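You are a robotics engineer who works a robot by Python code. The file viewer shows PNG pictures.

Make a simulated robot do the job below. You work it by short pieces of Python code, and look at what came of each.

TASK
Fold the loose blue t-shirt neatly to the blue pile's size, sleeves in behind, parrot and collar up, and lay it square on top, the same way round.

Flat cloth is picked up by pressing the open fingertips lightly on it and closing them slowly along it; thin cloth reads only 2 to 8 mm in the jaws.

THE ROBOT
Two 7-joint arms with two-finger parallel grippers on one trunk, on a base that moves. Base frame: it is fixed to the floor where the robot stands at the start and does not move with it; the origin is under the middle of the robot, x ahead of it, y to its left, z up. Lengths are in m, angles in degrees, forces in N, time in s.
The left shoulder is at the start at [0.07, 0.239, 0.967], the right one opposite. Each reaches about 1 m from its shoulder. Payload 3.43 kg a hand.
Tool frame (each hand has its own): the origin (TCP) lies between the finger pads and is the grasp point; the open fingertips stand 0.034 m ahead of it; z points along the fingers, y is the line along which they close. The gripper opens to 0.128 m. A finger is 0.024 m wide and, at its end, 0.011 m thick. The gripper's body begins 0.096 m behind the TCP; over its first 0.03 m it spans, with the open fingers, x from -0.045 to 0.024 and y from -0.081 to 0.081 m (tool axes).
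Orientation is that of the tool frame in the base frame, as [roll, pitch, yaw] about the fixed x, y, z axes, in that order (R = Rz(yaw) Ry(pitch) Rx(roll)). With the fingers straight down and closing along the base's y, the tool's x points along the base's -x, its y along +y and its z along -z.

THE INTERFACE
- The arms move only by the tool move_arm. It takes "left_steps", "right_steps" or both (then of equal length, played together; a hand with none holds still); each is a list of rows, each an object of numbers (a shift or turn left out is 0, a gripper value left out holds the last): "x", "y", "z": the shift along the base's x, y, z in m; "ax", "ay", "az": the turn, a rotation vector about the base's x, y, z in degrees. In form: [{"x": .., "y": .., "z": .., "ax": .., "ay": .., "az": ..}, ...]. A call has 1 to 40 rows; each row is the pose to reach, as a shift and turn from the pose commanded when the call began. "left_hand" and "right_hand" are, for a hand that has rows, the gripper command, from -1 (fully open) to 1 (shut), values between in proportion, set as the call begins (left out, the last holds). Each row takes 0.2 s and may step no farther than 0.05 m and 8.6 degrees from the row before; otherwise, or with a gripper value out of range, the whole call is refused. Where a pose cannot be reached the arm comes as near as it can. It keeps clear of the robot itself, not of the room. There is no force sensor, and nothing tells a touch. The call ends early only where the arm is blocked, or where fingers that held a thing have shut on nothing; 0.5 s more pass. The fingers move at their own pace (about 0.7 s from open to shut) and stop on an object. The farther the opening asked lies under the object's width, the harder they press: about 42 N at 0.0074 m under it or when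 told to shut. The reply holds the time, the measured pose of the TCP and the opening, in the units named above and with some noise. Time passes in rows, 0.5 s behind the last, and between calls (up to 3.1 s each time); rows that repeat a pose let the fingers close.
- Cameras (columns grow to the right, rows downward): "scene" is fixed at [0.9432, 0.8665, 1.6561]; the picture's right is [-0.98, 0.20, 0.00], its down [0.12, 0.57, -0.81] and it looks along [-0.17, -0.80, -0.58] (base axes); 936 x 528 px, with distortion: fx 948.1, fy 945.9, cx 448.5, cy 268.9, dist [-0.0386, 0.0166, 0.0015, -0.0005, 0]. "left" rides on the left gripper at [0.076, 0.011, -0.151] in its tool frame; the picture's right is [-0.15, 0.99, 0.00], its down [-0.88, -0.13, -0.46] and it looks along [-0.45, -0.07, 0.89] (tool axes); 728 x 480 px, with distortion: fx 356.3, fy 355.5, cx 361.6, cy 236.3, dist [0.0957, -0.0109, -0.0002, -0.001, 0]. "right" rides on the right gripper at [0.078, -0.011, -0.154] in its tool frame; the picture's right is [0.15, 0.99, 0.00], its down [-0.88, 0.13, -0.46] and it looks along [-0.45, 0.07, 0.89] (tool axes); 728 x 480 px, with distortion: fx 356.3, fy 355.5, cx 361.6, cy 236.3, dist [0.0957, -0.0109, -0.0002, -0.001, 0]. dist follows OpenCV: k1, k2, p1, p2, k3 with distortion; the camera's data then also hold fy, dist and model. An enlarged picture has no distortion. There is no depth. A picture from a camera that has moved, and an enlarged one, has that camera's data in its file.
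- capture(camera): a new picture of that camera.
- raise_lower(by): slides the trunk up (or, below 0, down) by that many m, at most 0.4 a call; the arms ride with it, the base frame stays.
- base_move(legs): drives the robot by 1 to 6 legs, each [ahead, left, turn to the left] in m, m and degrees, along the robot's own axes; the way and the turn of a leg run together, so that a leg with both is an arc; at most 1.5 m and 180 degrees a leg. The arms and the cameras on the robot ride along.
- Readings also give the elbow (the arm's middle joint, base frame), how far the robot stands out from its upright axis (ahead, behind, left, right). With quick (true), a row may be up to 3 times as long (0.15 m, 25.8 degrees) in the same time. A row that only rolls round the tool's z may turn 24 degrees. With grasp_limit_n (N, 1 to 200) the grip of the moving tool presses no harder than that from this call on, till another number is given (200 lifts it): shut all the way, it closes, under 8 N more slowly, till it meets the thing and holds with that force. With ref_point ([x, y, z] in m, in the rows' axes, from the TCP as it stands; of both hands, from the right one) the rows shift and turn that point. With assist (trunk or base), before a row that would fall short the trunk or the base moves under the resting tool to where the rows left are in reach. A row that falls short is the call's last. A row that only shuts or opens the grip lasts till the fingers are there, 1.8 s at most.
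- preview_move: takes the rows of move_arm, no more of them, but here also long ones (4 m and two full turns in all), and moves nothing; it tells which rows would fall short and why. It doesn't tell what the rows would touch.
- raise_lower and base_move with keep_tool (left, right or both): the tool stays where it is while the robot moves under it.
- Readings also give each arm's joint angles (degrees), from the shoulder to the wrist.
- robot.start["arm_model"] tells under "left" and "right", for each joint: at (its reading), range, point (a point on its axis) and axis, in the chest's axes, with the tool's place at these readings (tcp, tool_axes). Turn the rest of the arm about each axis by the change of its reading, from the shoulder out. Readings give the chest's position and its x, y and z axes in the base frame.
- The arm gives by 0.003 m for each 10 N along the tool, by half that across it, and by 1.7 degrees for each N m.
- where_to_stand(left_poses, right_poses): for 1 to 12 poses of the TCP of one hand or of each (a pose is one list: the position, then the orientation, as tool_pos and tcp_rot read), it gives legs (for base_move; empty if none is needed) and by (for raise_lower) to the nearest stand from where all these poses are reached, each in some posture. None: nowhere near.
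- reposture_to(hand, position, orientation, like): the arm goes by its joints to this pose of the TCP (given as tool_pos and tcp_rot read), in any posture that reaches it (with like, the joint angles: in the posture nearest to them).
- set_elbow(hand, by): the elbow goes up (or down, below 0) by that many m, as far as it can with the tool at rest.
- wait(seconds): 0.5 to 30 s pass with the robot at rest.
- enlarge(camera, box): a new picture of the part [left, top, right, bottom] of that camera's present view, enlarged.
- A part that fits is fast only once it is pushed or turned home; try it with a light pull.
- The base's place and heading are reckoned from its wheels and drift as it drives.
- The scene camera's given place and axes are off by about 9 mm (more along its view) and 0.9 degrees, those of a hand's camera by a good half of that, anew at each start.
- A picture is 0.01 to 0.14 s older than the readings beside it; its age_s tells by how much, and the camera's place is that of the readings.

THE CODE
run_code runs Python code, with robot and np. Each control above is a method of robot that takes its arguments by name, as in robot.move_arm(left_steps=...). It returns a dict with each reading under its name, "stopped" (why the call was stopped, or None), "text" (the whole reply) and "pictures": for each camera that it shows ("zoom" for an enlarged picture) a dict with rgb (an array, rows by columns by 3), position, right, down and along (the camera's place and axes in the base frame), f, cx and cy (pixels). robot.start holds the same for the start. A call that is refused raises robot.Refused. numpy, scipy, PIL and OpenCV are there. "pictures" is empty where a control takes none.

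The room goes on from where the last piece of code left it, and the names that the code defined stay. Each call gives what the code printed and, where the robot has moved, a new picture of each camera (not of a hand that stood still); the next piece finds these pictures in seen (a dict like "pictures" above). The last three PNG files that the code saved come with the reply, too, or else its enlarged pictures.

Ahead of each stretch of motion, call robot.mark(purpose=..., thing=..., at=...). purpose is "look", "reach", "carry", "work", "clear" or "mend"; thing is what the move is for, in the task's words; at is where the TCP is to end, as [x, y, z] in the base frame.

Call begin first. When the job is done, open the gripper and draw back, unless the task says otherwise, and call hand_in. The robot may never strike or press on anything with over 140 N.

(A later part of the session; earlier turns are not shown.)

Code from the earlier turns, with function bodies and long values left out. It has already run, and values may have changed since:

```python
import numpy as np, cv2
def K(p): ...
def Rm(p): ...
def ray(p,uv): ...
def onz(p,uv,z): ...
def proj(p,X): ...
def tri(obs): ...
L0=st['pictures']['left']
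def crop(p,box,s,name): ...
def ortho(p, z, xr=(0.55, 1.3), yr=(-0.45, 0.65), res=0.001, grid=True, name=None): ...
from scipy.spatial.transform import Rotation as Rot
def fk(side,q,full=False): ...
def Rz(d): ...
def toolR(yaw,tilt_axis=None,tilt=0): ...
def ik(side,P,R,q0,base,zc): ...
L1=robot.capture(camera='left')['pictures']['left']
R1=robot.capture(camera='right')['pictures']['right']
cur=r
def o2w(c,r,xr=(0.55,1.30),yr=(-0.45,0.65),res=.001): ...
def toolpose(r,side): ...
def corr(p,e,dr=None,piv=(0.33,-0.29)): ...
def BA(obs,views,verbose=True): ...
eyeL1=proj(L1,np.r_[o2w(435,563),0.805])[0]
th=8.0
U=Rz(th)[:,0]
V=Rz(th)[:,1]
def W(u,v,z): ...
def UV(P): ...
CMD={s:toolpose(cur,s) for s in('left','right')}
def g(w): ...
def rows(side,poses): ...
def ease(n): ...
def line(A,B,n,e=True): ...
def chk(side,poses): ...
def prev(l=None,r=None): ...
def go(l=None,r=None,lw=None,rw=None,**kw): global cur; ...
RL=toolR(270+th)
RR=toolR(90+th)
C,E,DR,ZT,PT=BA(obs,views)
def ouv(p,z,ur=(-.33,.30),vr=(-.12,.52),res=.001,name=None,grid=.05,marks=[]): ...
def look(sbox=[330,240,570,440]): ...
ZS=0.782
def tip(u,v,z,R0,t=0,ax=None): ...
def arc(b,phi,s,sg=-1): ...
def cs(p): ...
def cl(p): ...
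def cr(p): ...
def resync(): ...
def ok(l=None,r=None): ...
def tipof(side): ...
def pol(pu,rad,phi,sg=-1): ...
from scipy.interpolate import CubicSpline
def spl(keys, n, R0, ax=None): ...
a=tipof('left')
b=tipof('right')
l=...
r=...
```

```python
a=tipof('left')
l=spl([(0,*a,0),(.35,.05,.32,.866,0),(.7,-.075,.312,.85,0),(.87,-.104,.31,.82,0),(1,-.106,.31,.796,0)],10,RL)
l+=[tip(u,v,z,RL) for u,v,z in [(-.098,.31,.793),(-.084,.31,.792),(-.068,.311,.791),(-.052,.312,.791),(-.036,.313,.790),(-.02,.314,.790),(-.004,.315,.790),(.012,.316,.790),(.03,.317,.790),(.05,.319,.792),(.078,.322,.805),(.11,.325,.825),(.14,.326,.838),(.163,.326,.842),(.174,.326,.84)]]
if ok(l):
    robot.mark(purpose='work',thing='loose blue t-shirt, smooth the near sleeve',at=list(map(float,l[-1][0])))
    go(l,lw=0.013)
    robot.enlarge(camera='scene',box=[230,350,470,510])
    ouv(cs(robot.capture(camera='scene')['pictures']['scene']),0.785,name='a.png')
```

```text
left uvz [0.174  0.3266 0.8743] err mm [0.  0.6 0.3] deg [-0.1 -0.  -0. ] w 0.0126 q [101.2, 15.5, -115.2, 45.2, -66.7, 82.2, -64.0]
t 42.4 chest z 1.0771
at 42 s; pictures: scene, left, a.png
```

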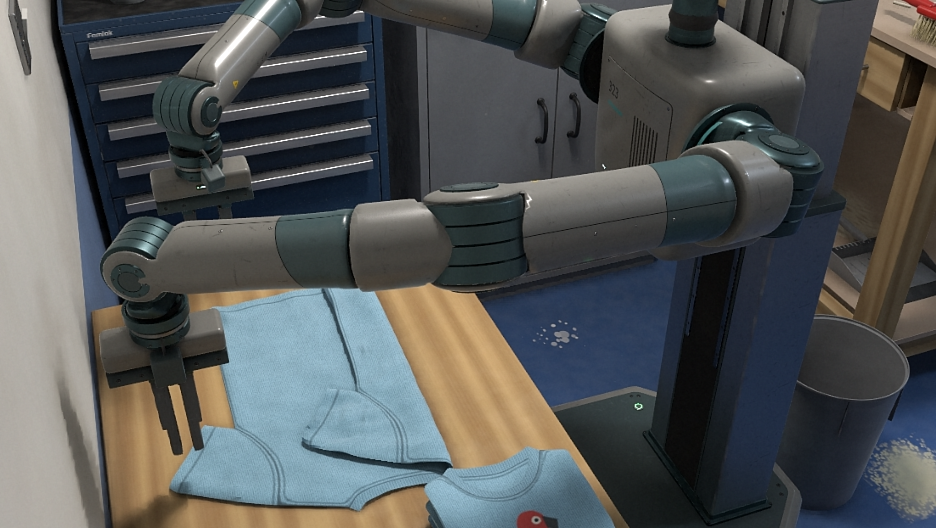

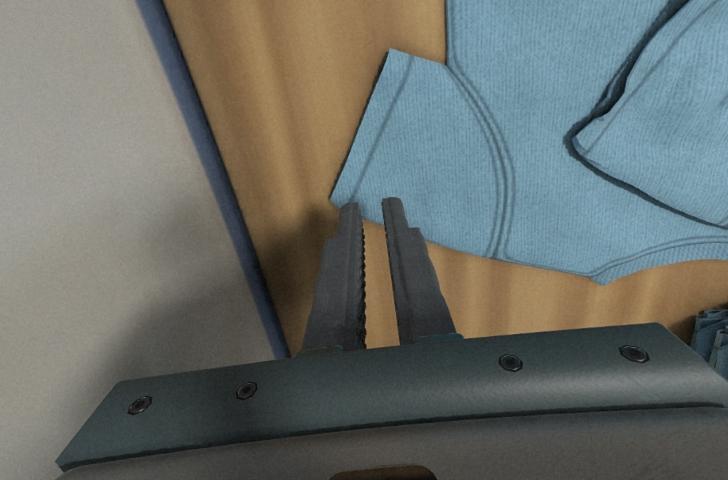

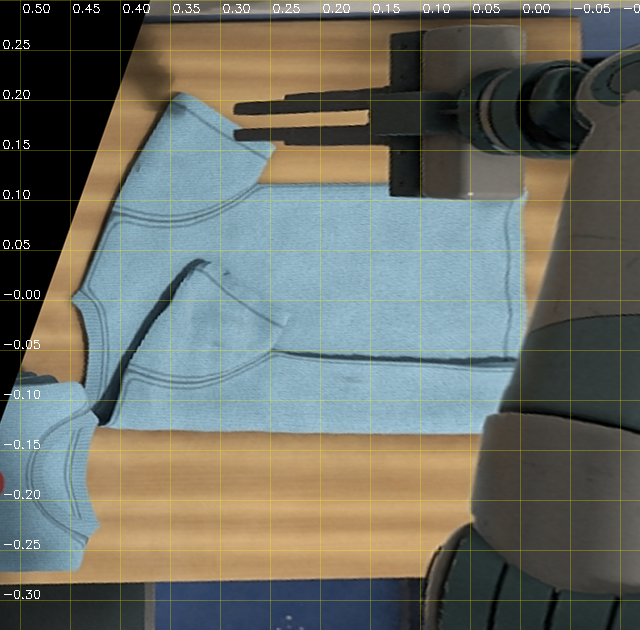

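```python
l=line(CMD['left'],(W(0.174,0.325,0.8138),RL),6);r=line(CMD['right'],(W(0.090,0.013,0.8138),RR),6)
if ok(l,r):
    robot.mark(purpose='reach',thing='loose blue t-shirt, far sleeve and hem corner',at=list(map(float,l[-1][0])))
    go(l,r,lw=0.046,rw=0.042)
    lag=[cur[s+'_tool_pos'][2]-0.8138 for s in('left','right')]
    if min(lag)>0.001:
        robot.mark(purpose='work',thing='loose blue t-shirt, pinch far sleeve and hem corner',at=list(map(float,l[-1][0])))
        go([l[-1]]*8,[r[-1]]*8,lw=0,rw=0,grasp_limit_n=7)
    look([100,270,460,528])
```

```text
left uvz [0.1738 0.3254 0.8164] err mm [-0.2  0.4  2.6] deg [-0.1 -0.1  0. ] w 0.0455 q [97.3, 15.1, -117.3, 45.2, -66.7, 77.2, -63.9]
right uvz [0.0895 0.0131 0.8163] err mm [-0.5  0.1  2.5] deg [-0.3 -0.2  0. ] w 0.0422 q [105.7, 14.0, -125.0, 71.3, -64.3, 67.0, -42.8]
t 44.0 chest z 1.0771
left uvz [0.1737 0.3253 0.8163] err mm [-0.3  0.3  2.5] deg [ 0.  -0.3  0.1] w 0.0041 q [97.3, 15.2, -117.3, 45.4, -66.9, 77.1, -63.7]
right uvz [0.0896 0.0133 0.8162] err mm [-0.4  0.3  2.4] deg [-0.2  0.1 -0.2] w 0.0041 q [105.4, 14.0, -124.8, 70.9, -64.1, 67.4, -43.0]
t 48.6 chest z 1.0768
at 49 s; pictures: scene, right, left, 072_zoom.png, 073_zoom.png, 074_zoom.png
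```

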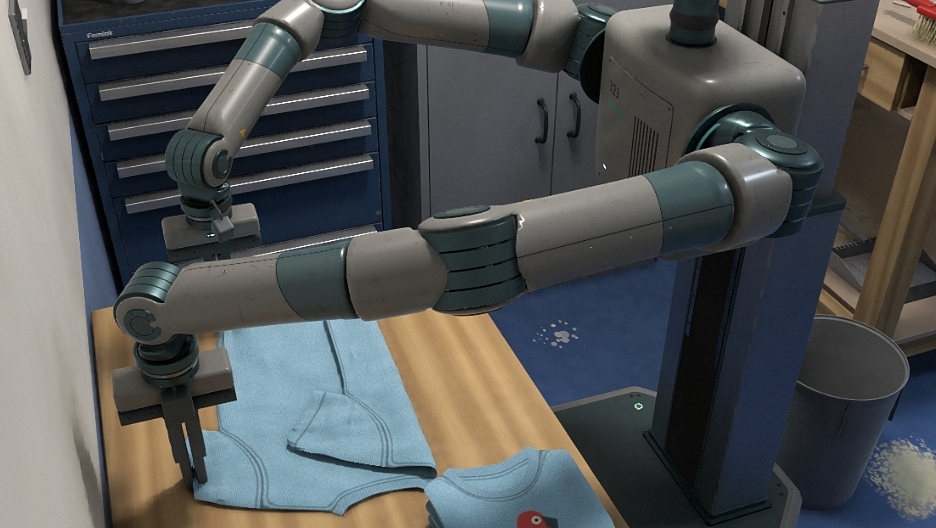

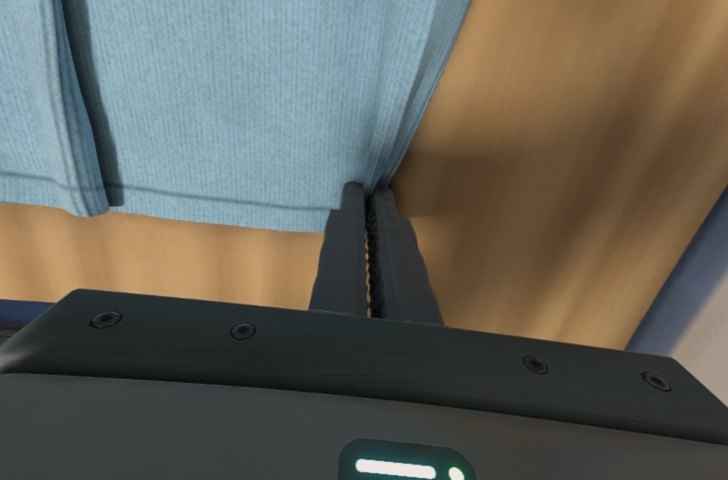

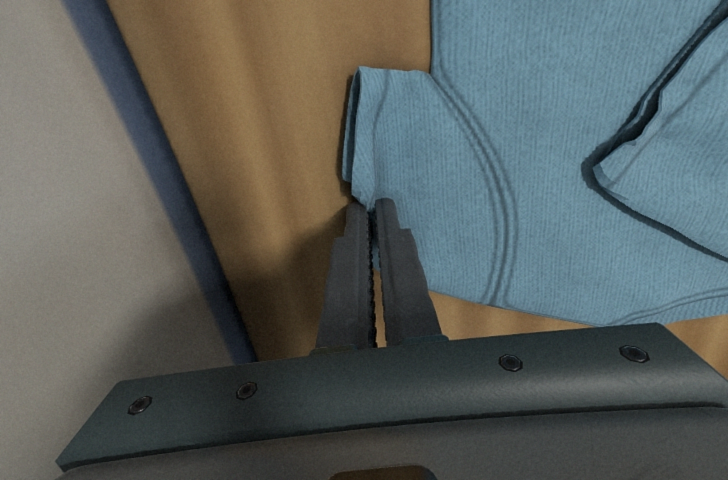

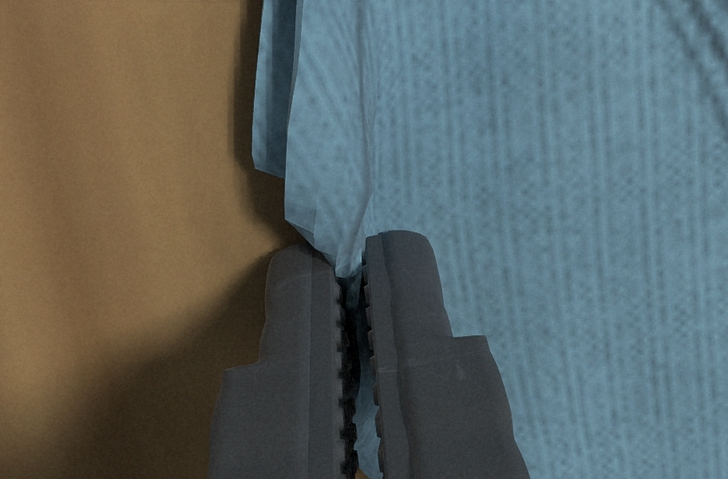

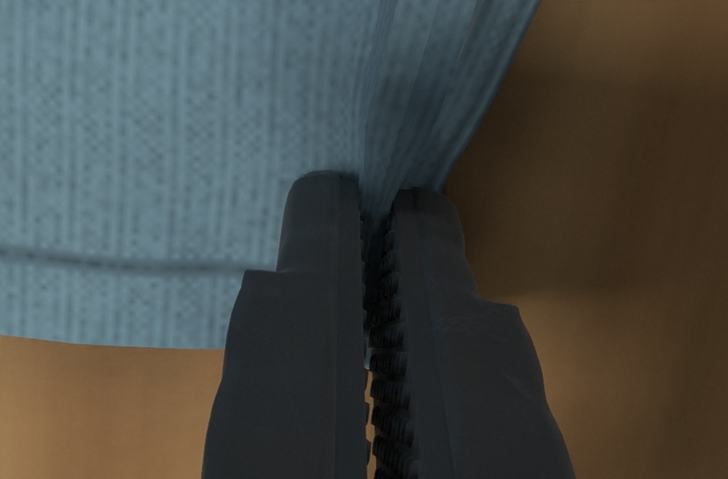

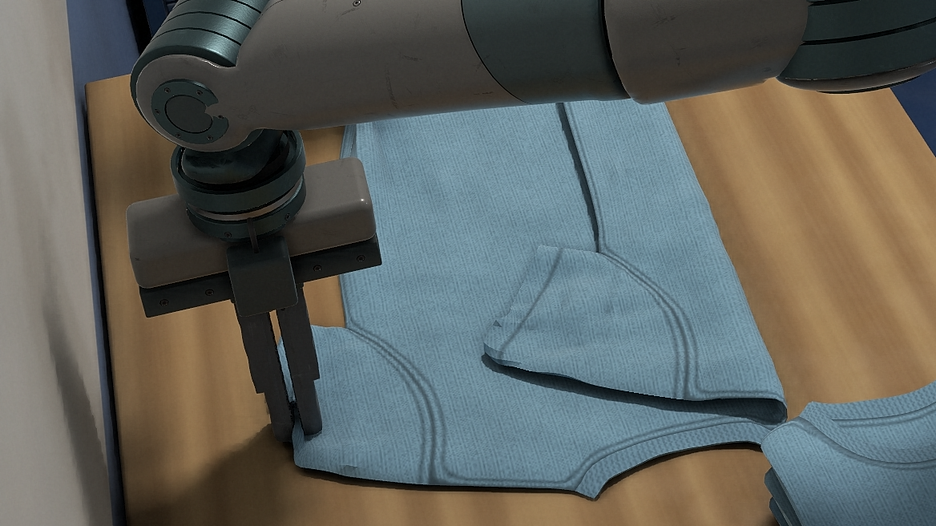

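```python
uc=-0.031
l=[tip(0.174,0.325,0.782,RL)];r=[tip(0.090,0.013,0.782,RR)]
seq=[(8,.109,0),(20,.108,1),(34,.107,3),(48,.105,6),(62,.102,10),(77,.099,15),(92,.096,20),(108,.092,26),(123,.088,32),(137,.085,38),(149,.082,43),(157,.081,47),(162,.080,50)]
for phi,rad,t in seq:
    k=phi/162
    u,z=pol(uc+.096,rad,phi,+1); l.append(tip(u,0.325,z+.003*k,RL,-t))
    u,z=pol(uc+.092,.029+.002*k,phi*170/162,+1); r.append(tip(u,0.013,z+.003*min(1,k*4)+0.015*k*k,RR,-t*1.05))
if ok(l,r):
    robot.mark(purpose='work',thing='loose blue t-shirt, fold the far side in',at=list(map(float,l[-1][0])))
    go(l,r,lw=0,rw=0,grasp_limit_n=25)
    print(tipof('left'),tipof('right'))
    ouv(cs(robot.capture(camera='scene')['pictures']['scene']),0.787,name='a.png')
    ouv(cl(robot.capture(camera='left')['pictures']['left']),0.790,name='b.png')
    ouv(cr(robot.capture(camera='right')['pictures']['right']),0.790,name='c.png')
```

```text
left uvz [-0.0381  0.3258  0.8317] err mm [-1.   0.8  0.1] deg [ 0.1  0.  -0. ] w 0.0033 q [102.4, 42.5, -124.4, 136.7, -154.6, 78.0, 21.5]
right uvz [0.0035 0.0133 0.8261] err mm [-0.   0.3  0. ] deg [-0.1  0.1 -0.3] w 0.0033 q [105.3, 23.3, -128.3, 126.3, -150.7, 77.3, 33.3]
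t 51.9 chest z 1.0765
[-0.0111  0.325   0.8097] [0.0305 0.013  0.8054]
at 52 s; pictures: scene, right, left, a.png, b.png, c.png
```

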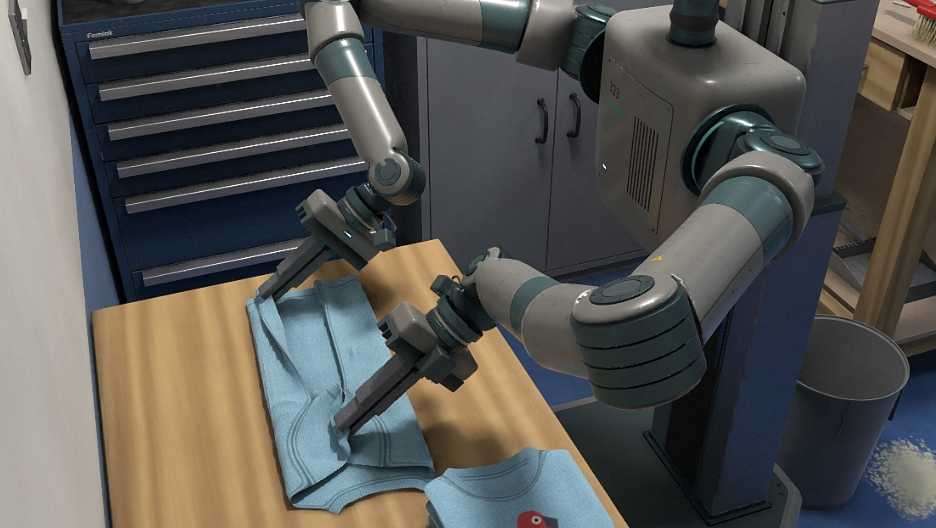

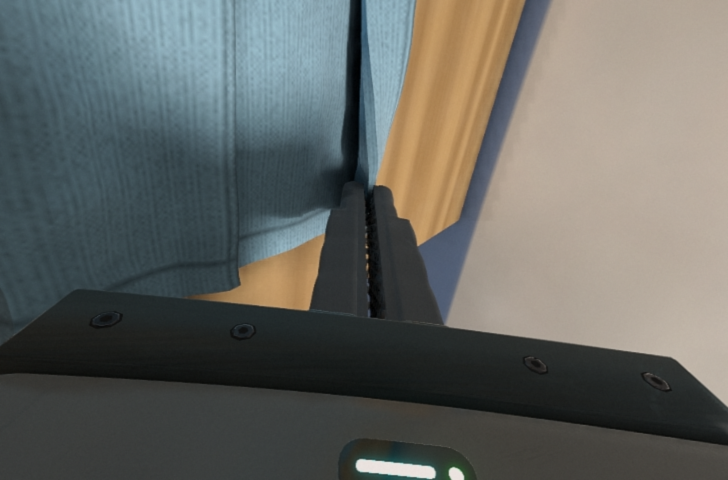

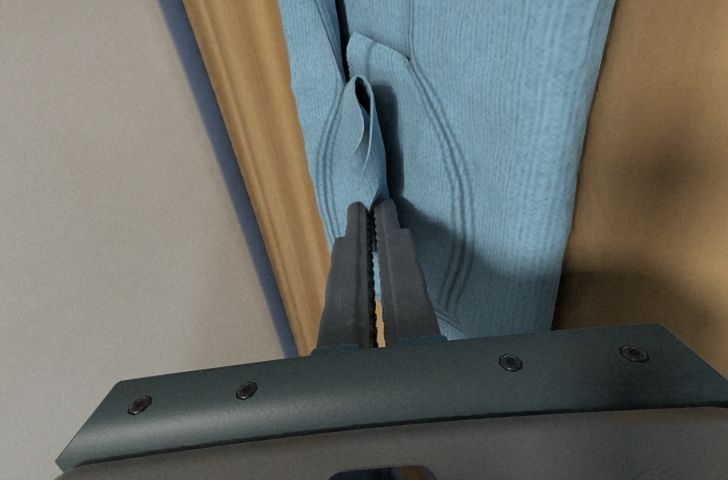

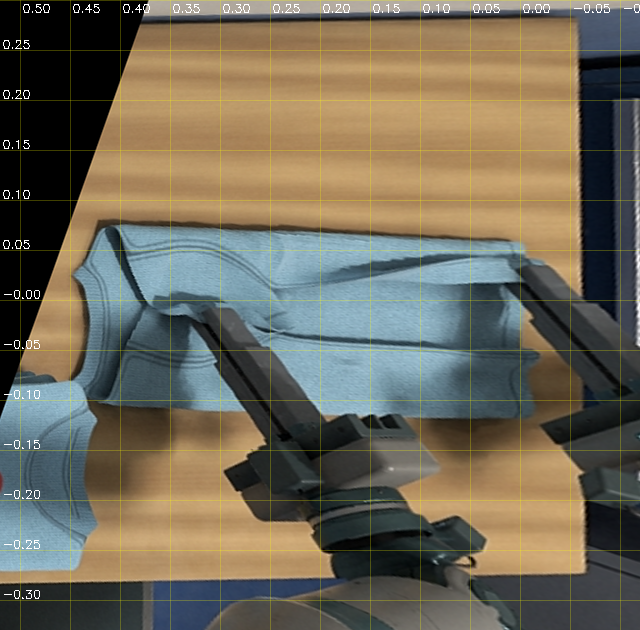

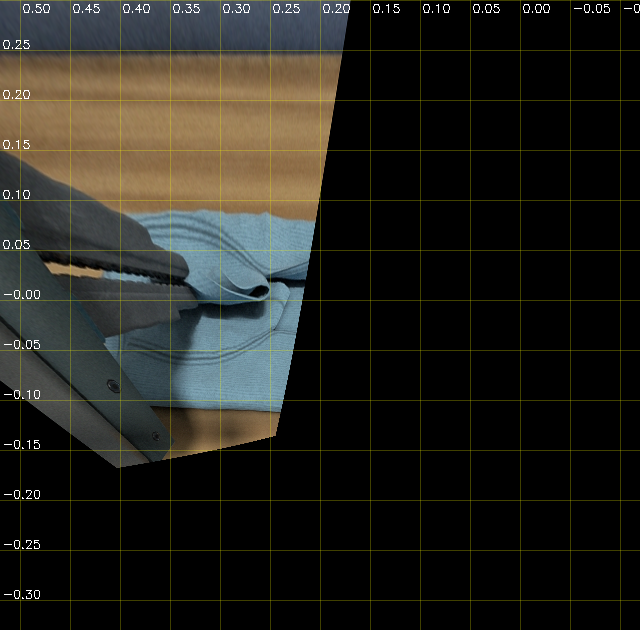

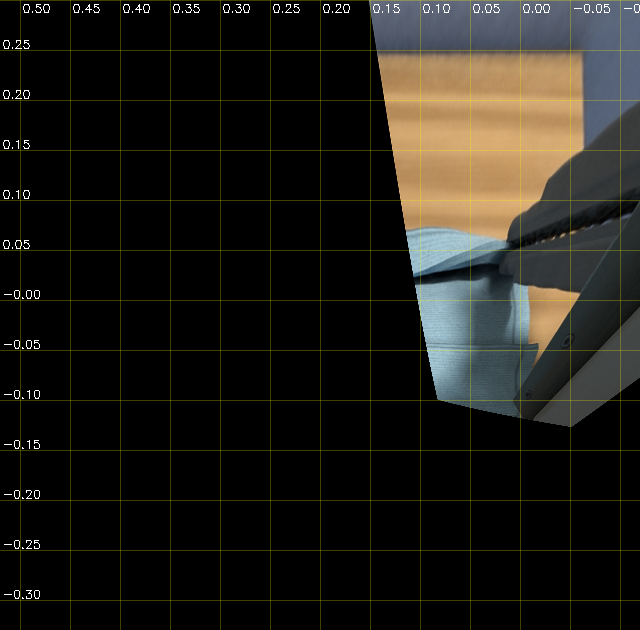

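```python
a=tipof('left');b=tipof('right')
l=[CMD['left']]+spl([(0,*a,-50),(.2,a[0]-.018,a[1],a[2]+.016,-47),(.45,a[0]-.024,.322,.856,-31),(.75,.015,.314,.872,-11),(1,.05,.31,.858,0)],14,RL)
RR2=toolR(180+th);RL2=toolR(th)
r=[CMD['right']]+[tip(b[0]-.008,b[1],b[2]+.005,RR,-52),tip(b[0]-.024,b[1],b[2]+.016,RR,-50)]
r+=line(r[-1],tip(-0.093,0.018,0.865,RR2,-12),15,e=False)
l+=[l[-1]]*0
l=[CMD['left']]+spl([(0,*a,-50),(.2,a[0]-.020,a[1],a[2]+.018,-46),(.45,a[0]-.024,.322,.856,-31),(.75,.015,.314,.872,-11),(1,.05,.31,.858,0)],17,RL)
if ok(l,r):
    robot.mark(purpose='clear',thing='loose blue t-shirt, far side',at=list(map(float,l[-1][0])))
    go(l,r,lw=0.028,rw=0.028)
    ouv(cs(robot.capture(camera='scene')['pictures']['scene']),0.787,name='a.png')
    ouv(cl(robot.capture(camera='left')['pictures']['left']),0.790,name='b.png')
    ouv(cr(robot.capture(camera='right')['pictures']['right']),0.788,name='c.png')
```

```text
left uvz [0.0495 0.3108 0.8917] err mm [-0.5  0.8 -0.3] deg [-0.1  0.1 -0.1] w 0.0285 q [109.8, 29.2, -115.1, 84.8, -71.1, 77.1, -40.2]
right uvz [-0.1007  0.0184  0.8976] err mm [-0.7  0.4 -0.7] deg [ 0.  -0.1  0. ] w 0.0285 q [125.4, 24.1, -125.2, 122.3, -84.0, 58.0, -90.4]
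t 60.9 chest z 1.0768
at 61 s; pictures: scene, right, left, a.png, b.png, c.png
```

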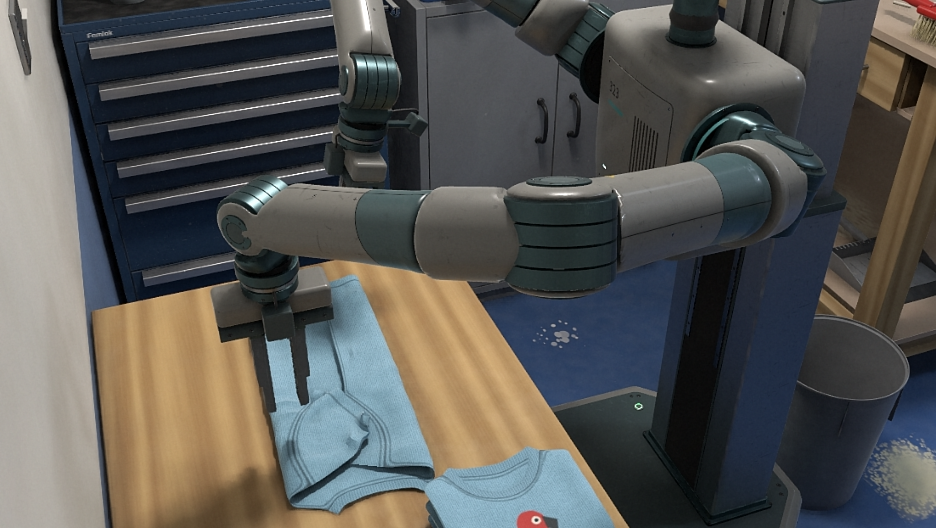

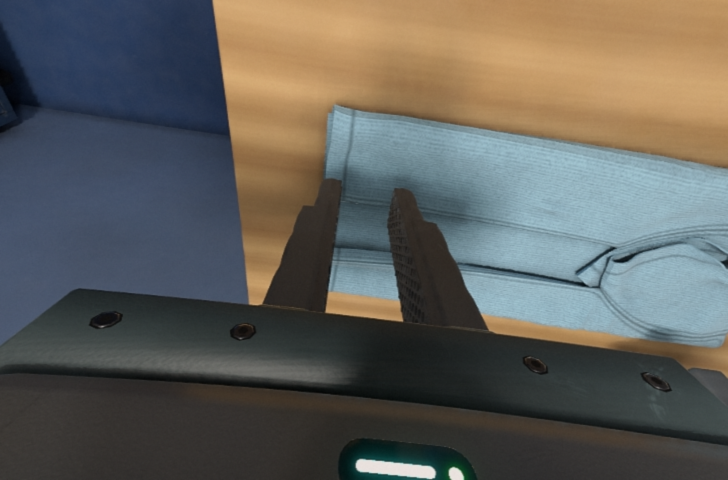

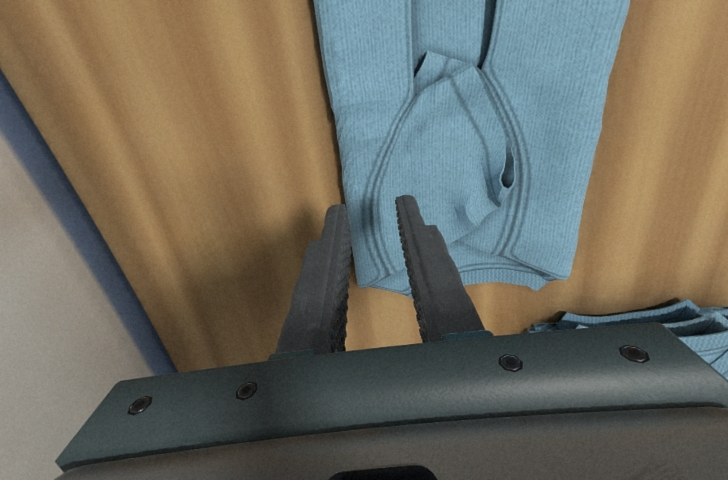

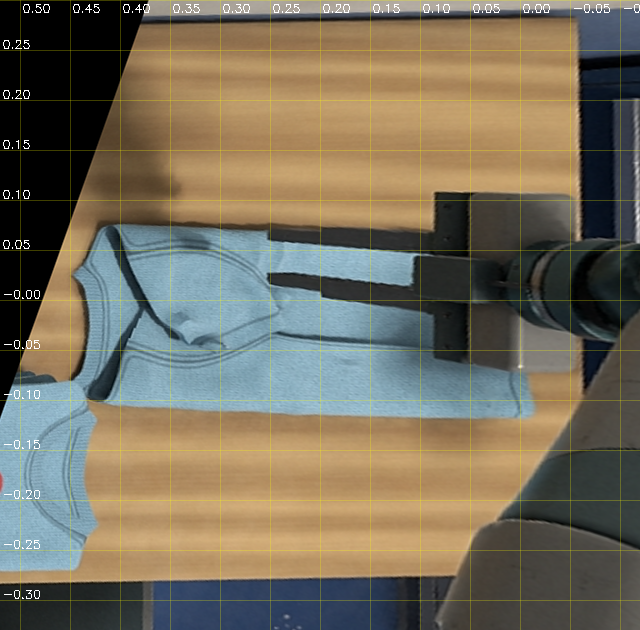

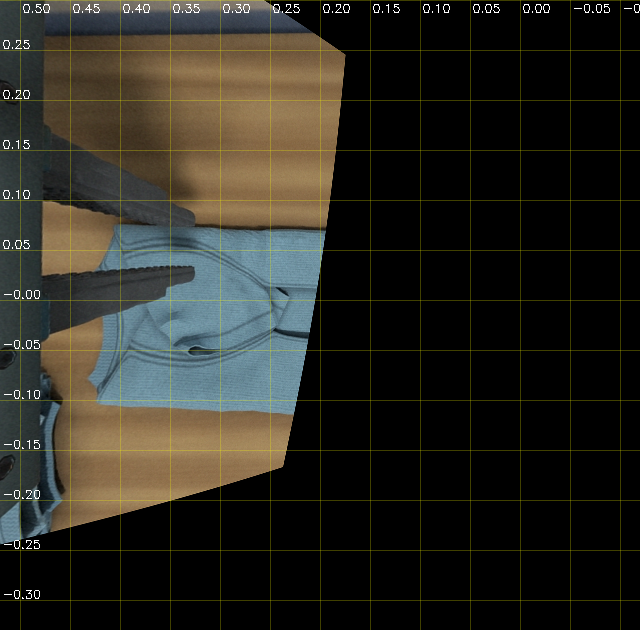

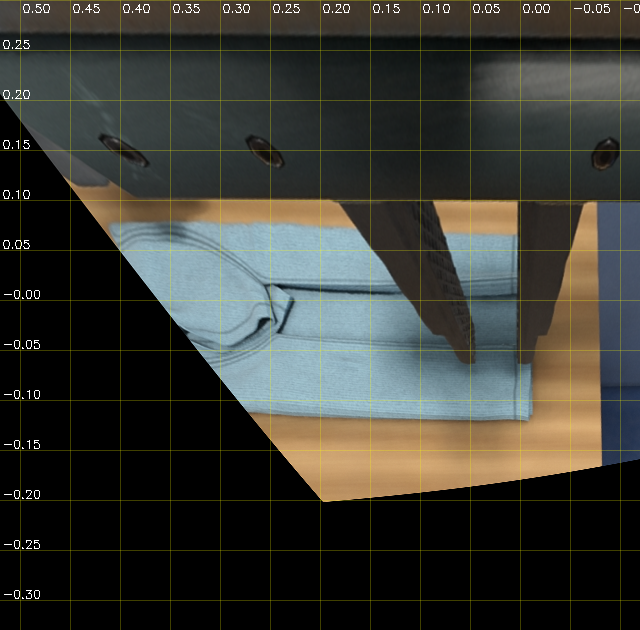

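```python
robot.enlarge(camera='scene',box=[260,380,460,520]);robot.enlarge(camera='left',box=[360,30,600,300]);robot.enlarge(camera='right',box=[300,80,640,340])
```

```text
at 61 s; pictures: 088_zoom.png, 089_zoom.png, 090_zoom.png
```

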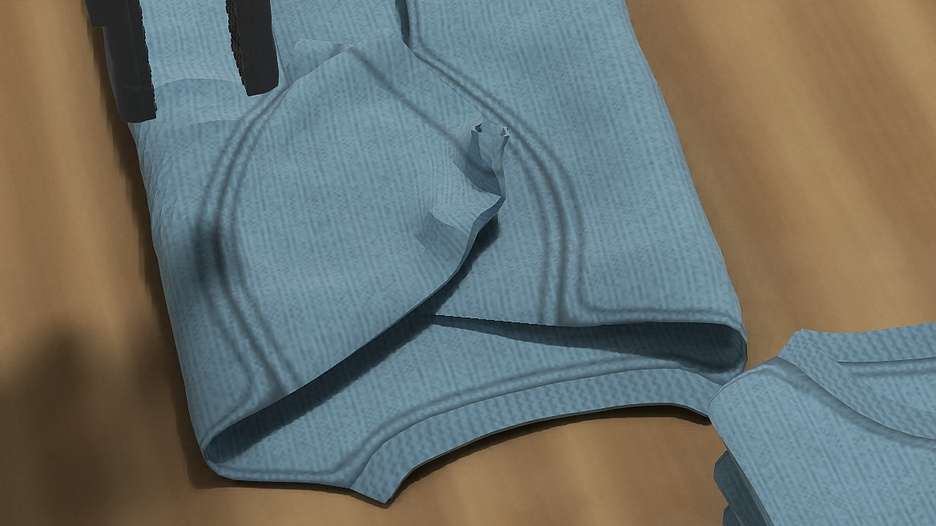

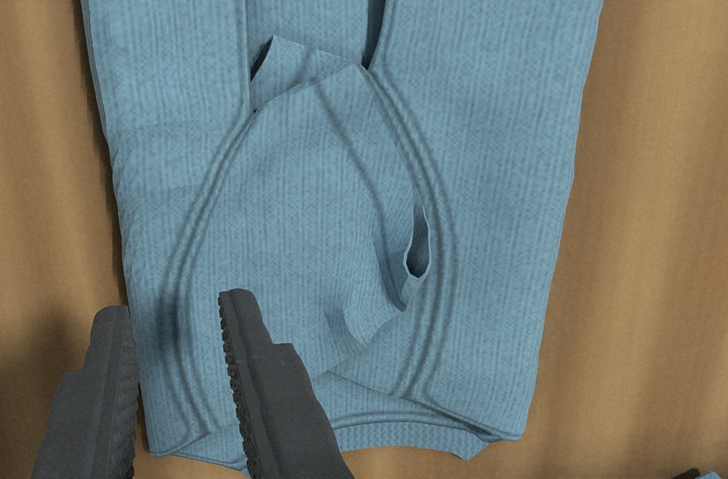

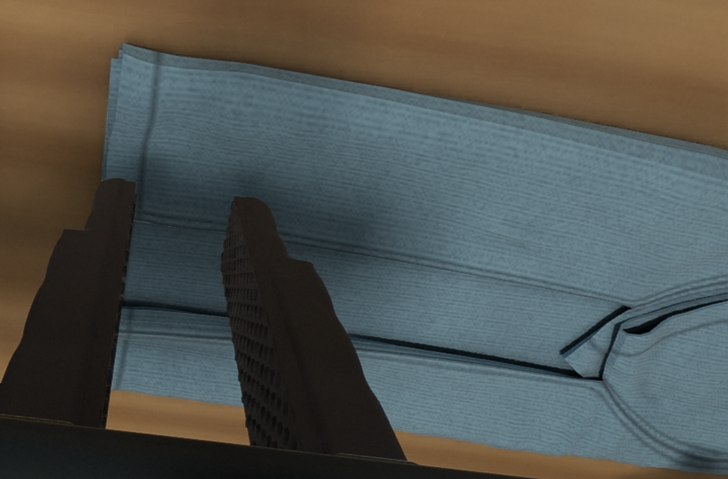

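```python
l=[tip(u,v,z,RL) for u,v,z in [(.046,.313,.848),(.036,.318,.826),(.022,.322,.806),(.006,.324,.799),(-.010,.325,.798),(-.026,.325,.797),(-.042,.325,.796),(-.058,.325,.796),(-.072,.324,.799),(-.080,.32,.815),(-.072,.312,.84)]]
k=np.array([(0,-.072,.312,.84),(.25,-.02,.275,.868),(.55,.035,.2,.875),(.8,.042,.095,.872),(1,.037,.018,.865)]);c=CubicSpline(k[:,0],k[:,1:],bc_type='natural')
for i in range(1,16):
    s=i/15; f=min(1,i/12)
    l.append(tip(*c(s),toolR(270+th+90*f),5*s))
if ok(l):
    robot.mark(purpose='work',thing='loose blue t-shirt, smooth the far sleeve and go to the hem',at=list(map(float,l[-1][0])))
    go(l,lw=0.013)
    ouv(cs(robot.capture(camera='scene')['pictures']['scene']),0.787,name='a.png')
    ouv(cl(robot.capture(camera='left')['pictures']['left']),0.786,name='b.png')
    ouv(cr(robot.capture(camera='right')['pictures']['right']),0.786,name='c.png')
```

```text
left uvz [0.0402 0.0184 0.8986] err mm [ 0.2  0.4 -0.3] deg [0.2 0.3 0.1] w 0.0133 q [108.6, -8.0, -119.2, 54.9, -51.8, 79.8, 53.5]
t 67.5 chest z 1.0769
at 67 s; pictures: scene, left, a.png, b.png, c.png
```

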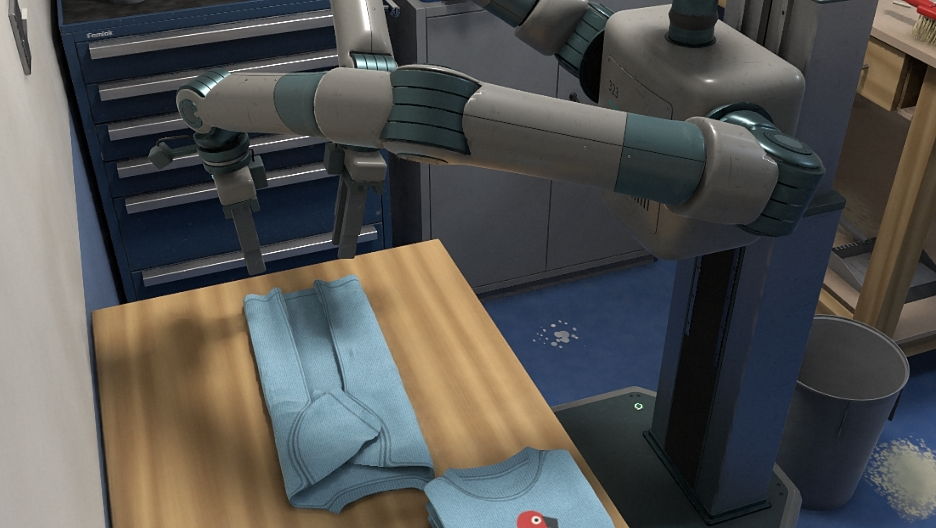

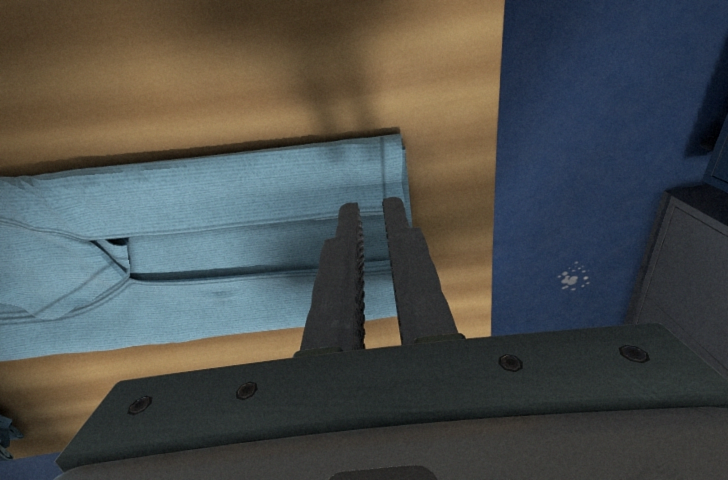

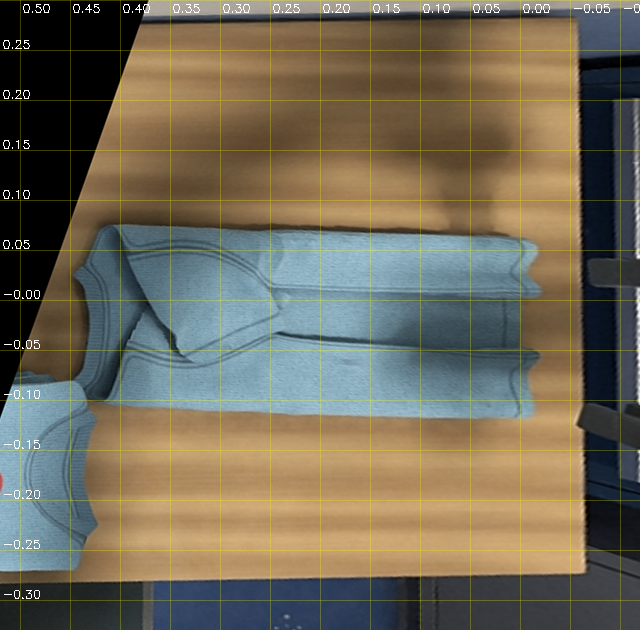

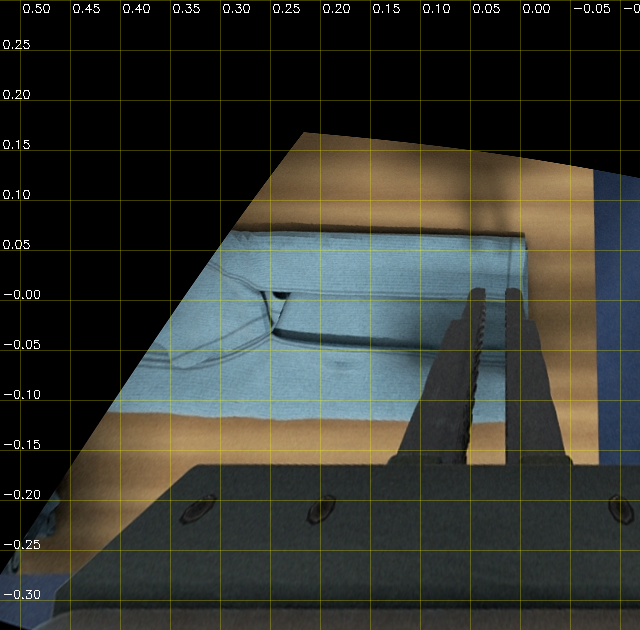

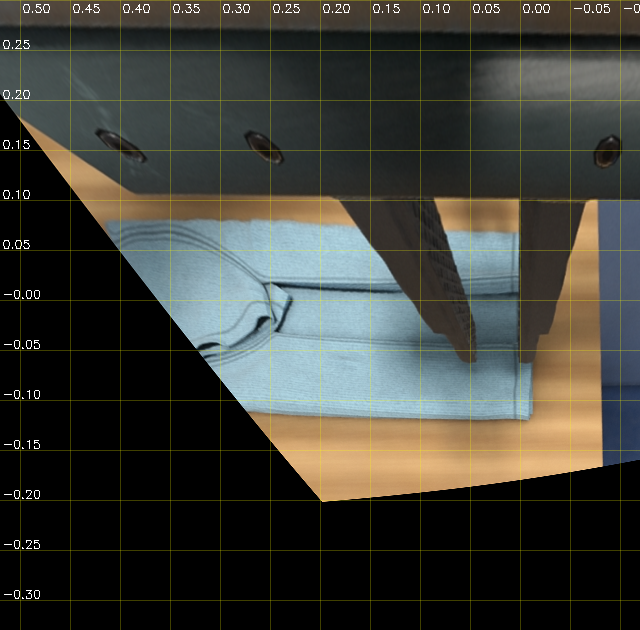

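```python
print('eye',UV(tri([(C['S0'],(536.5,520.3)),(C['L0'],(346,189.2)),(C['L1'],eyeL1)])[0]))
print('perch end',UV(tri([(C['R1'],(701.5,330)),(C['L0'],proj(L0,np.r_[o2w(358,605),0.805])[0]),(C['L1'],proj(L1,np.r_[o2w(358,605),0.805])[0])])[0]))
for n,s_,l_ in [('tip near',(526.5,447),(253.6,184)),('tip far',(461,468.5),(266+39*0,0)),('sh near',(560,450),(257,149))][::2]:
    X,e=tri([(C['S0'],s_),(C['L0'],l_)]);print(n,UV(X),e)
ouv(C['L0'],0.831,ur=(-.3,-.03),vr=(.42,.75),res=.0004,name='a.png')
ouv(C['S0'],0.829,ur=(-.3,-.03),vr=(.42,.75),res=.0004,name='b.png')
crop(R1,(590,270,728,380),7,'c.png')
```

```text
eye [-0.173   0.5657  0.8282]
perch end [-0.2051  0.6445  0.8359]
tip near [-0.2099  0.4522  0.8195] [0.0002, 0.0002]
sh near [-0.248   0.472   0.8178] [0.0027, 0.0027]
at 67 s; pictures: a.png, b.png, c.png
```

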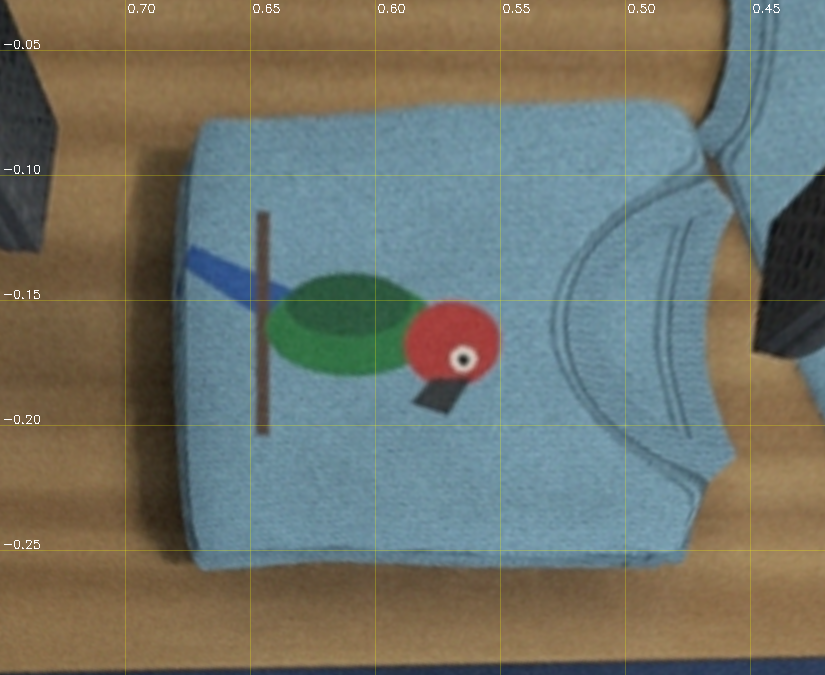

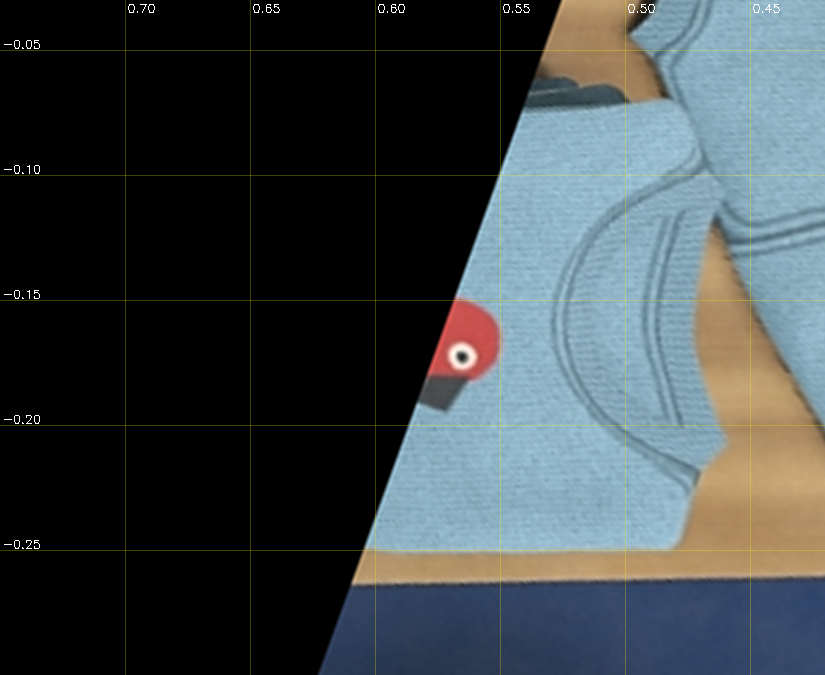

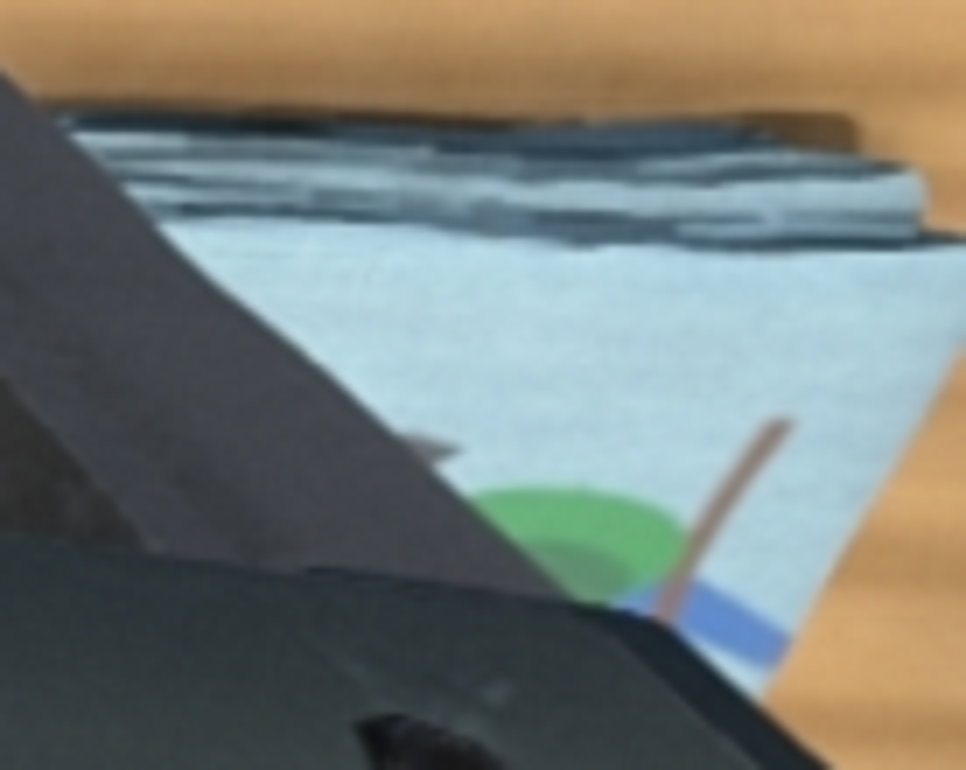

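```python
l=line(CMD['left'],tip(0.036,0.021,0.783,RL2,5),6);r=line(CMD['right'],tip(-0.092,0.021,0.7845,RR2,-12),6)
if ok(l,r):
    robot.mark(purpose='reach',thing='loose blue t-shirt, hem corners',at=list(map(float,l[-1][0])))
    go(l,r,lw=0.046,rw=0.046)
    look([220,250,400,350])
```

```text
left uvz [0.0383 0.0212 0.8195] err mm [-0.6  0.2  2.6] deg [0.1 0.1 0.1] w 0.0462 q [102.8, -8.0, -121.9, 56.7, -55.1, 73.5, 54.6]
right uvz [-0.1001  0.0201  0.8198] err mm [-1.  -0.9  2. ] deg [ 0.1 -0.2 -0.1] w 0.0455 q [115.5, 23.0, -126.5, 122.3, -96.5, 57.3, -82.8]
t 69.1 chest z 1.0768
at 69 s; pictures: scene, right, left, 099_zoom.png, 100_zoom.png, 101_zoom.png
```

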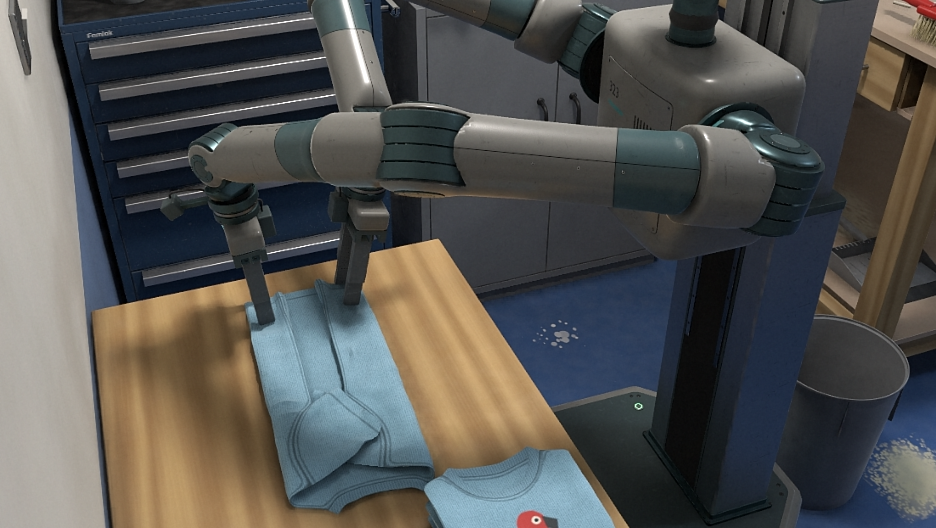

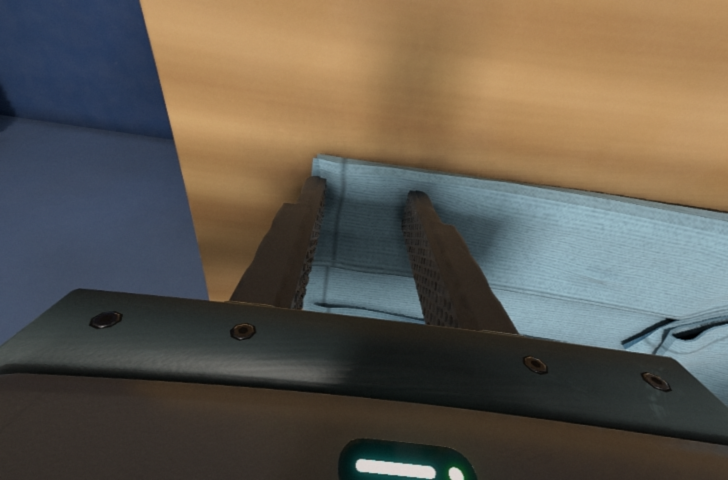

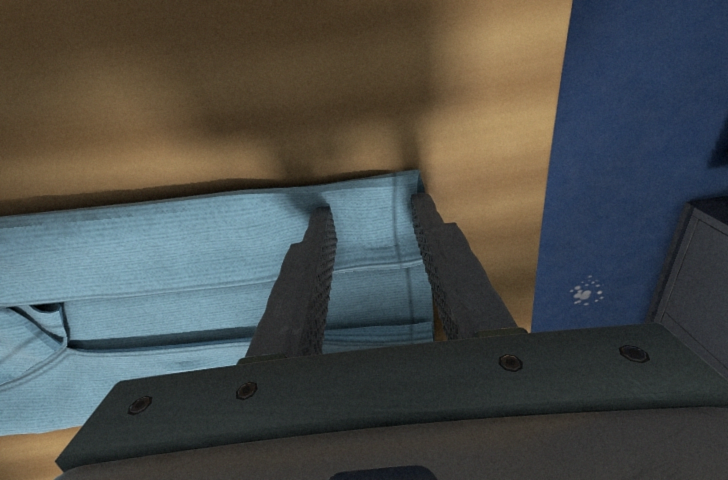

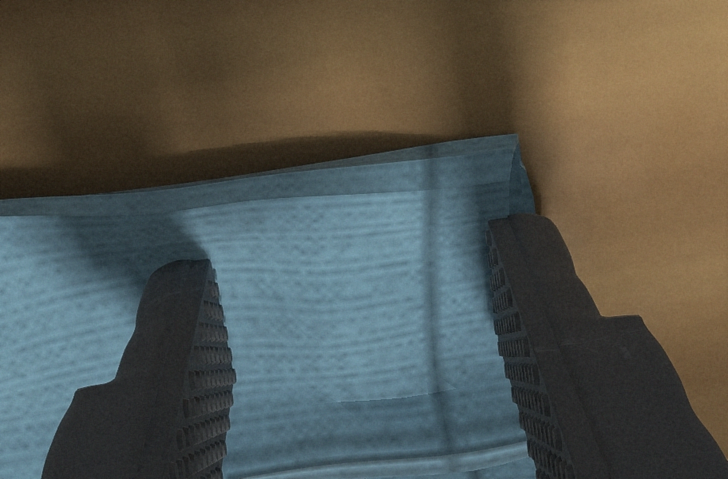

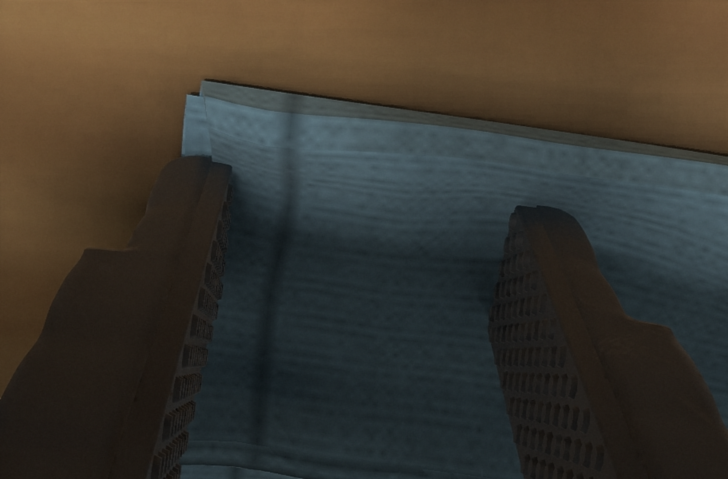

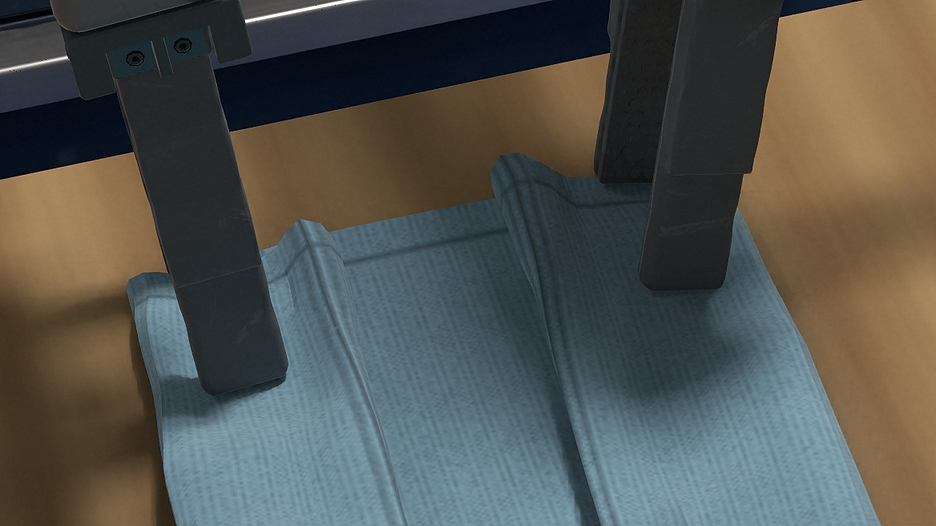

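```python
def tip2(u,v,z,R0,sp,t):
    R=Rot.from_rotvec(np.radians(-t)*U).as_matrix()@Rot.from_rotvec(np.radians(sp)*V).as_matrix()@R0
    return (W(u,v,z)-0.034*R[:,2],R)
def hempath(d=0.05,endrad=0.14,tm=50):
    l=[];r=[];sl=0.032
    def add(v,z,t,sp=12):
        l.append(tip2(0.036+sl*(v-0.021),v,z,RL2,5,t)); r.append(tip2(-0.092+sl*(v-0.021),v,z+.001,RR2,-sp,t))
    add(0.021,0.7855,0)
    for s in ease(5): add(0.021-d*s,0.786+0.014*s,0)
    pv=0.191-d
    n=18
    for i in range(1,n+1):
        k=i/n; phi=5+(167-5)*(0.6*k+0.4*(0.5-0.5*np.cos(np.pi*k)))
        f=phi/167
        rad=0.168+(endrad-0.168)*f**1.3
        add(pv-rad*np.cos(np.radians(phi)),0.786+rad*np.sin(np.radians(phi))+0.006*f,tm*f**1.3,12+3*f)
    return l,r
l,r=hempath()
if ok(l,r):
    robot.mark(purpose='work',thing='loose blue t-shirt, pinch the hem corners',at=list(map(float,CMD['left'][0])))
    go([CMD['left']]*8,[CMD['right']]*8,lw=0,rw=0,grasp_limit_n=7)
    look([220,250,400,350])
```

```text
right hand would fall short: row 21, 22, 23, 24 (row 21: joint 2, 6 at its end (1 is at the shoulder); short by 0.024 m and 3.0 degrees; no clear posture reaches the last pose from here; it does with the base 0.0 m ahead and 0.1 to the left and the trunk moved by 0.15; it does with the tool turned by [22.0, -6.0, 20.0] degrees about the base axes; with assist the robot looks for a place from which the rows are in reach)
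at 69 s; pictures: scene
```

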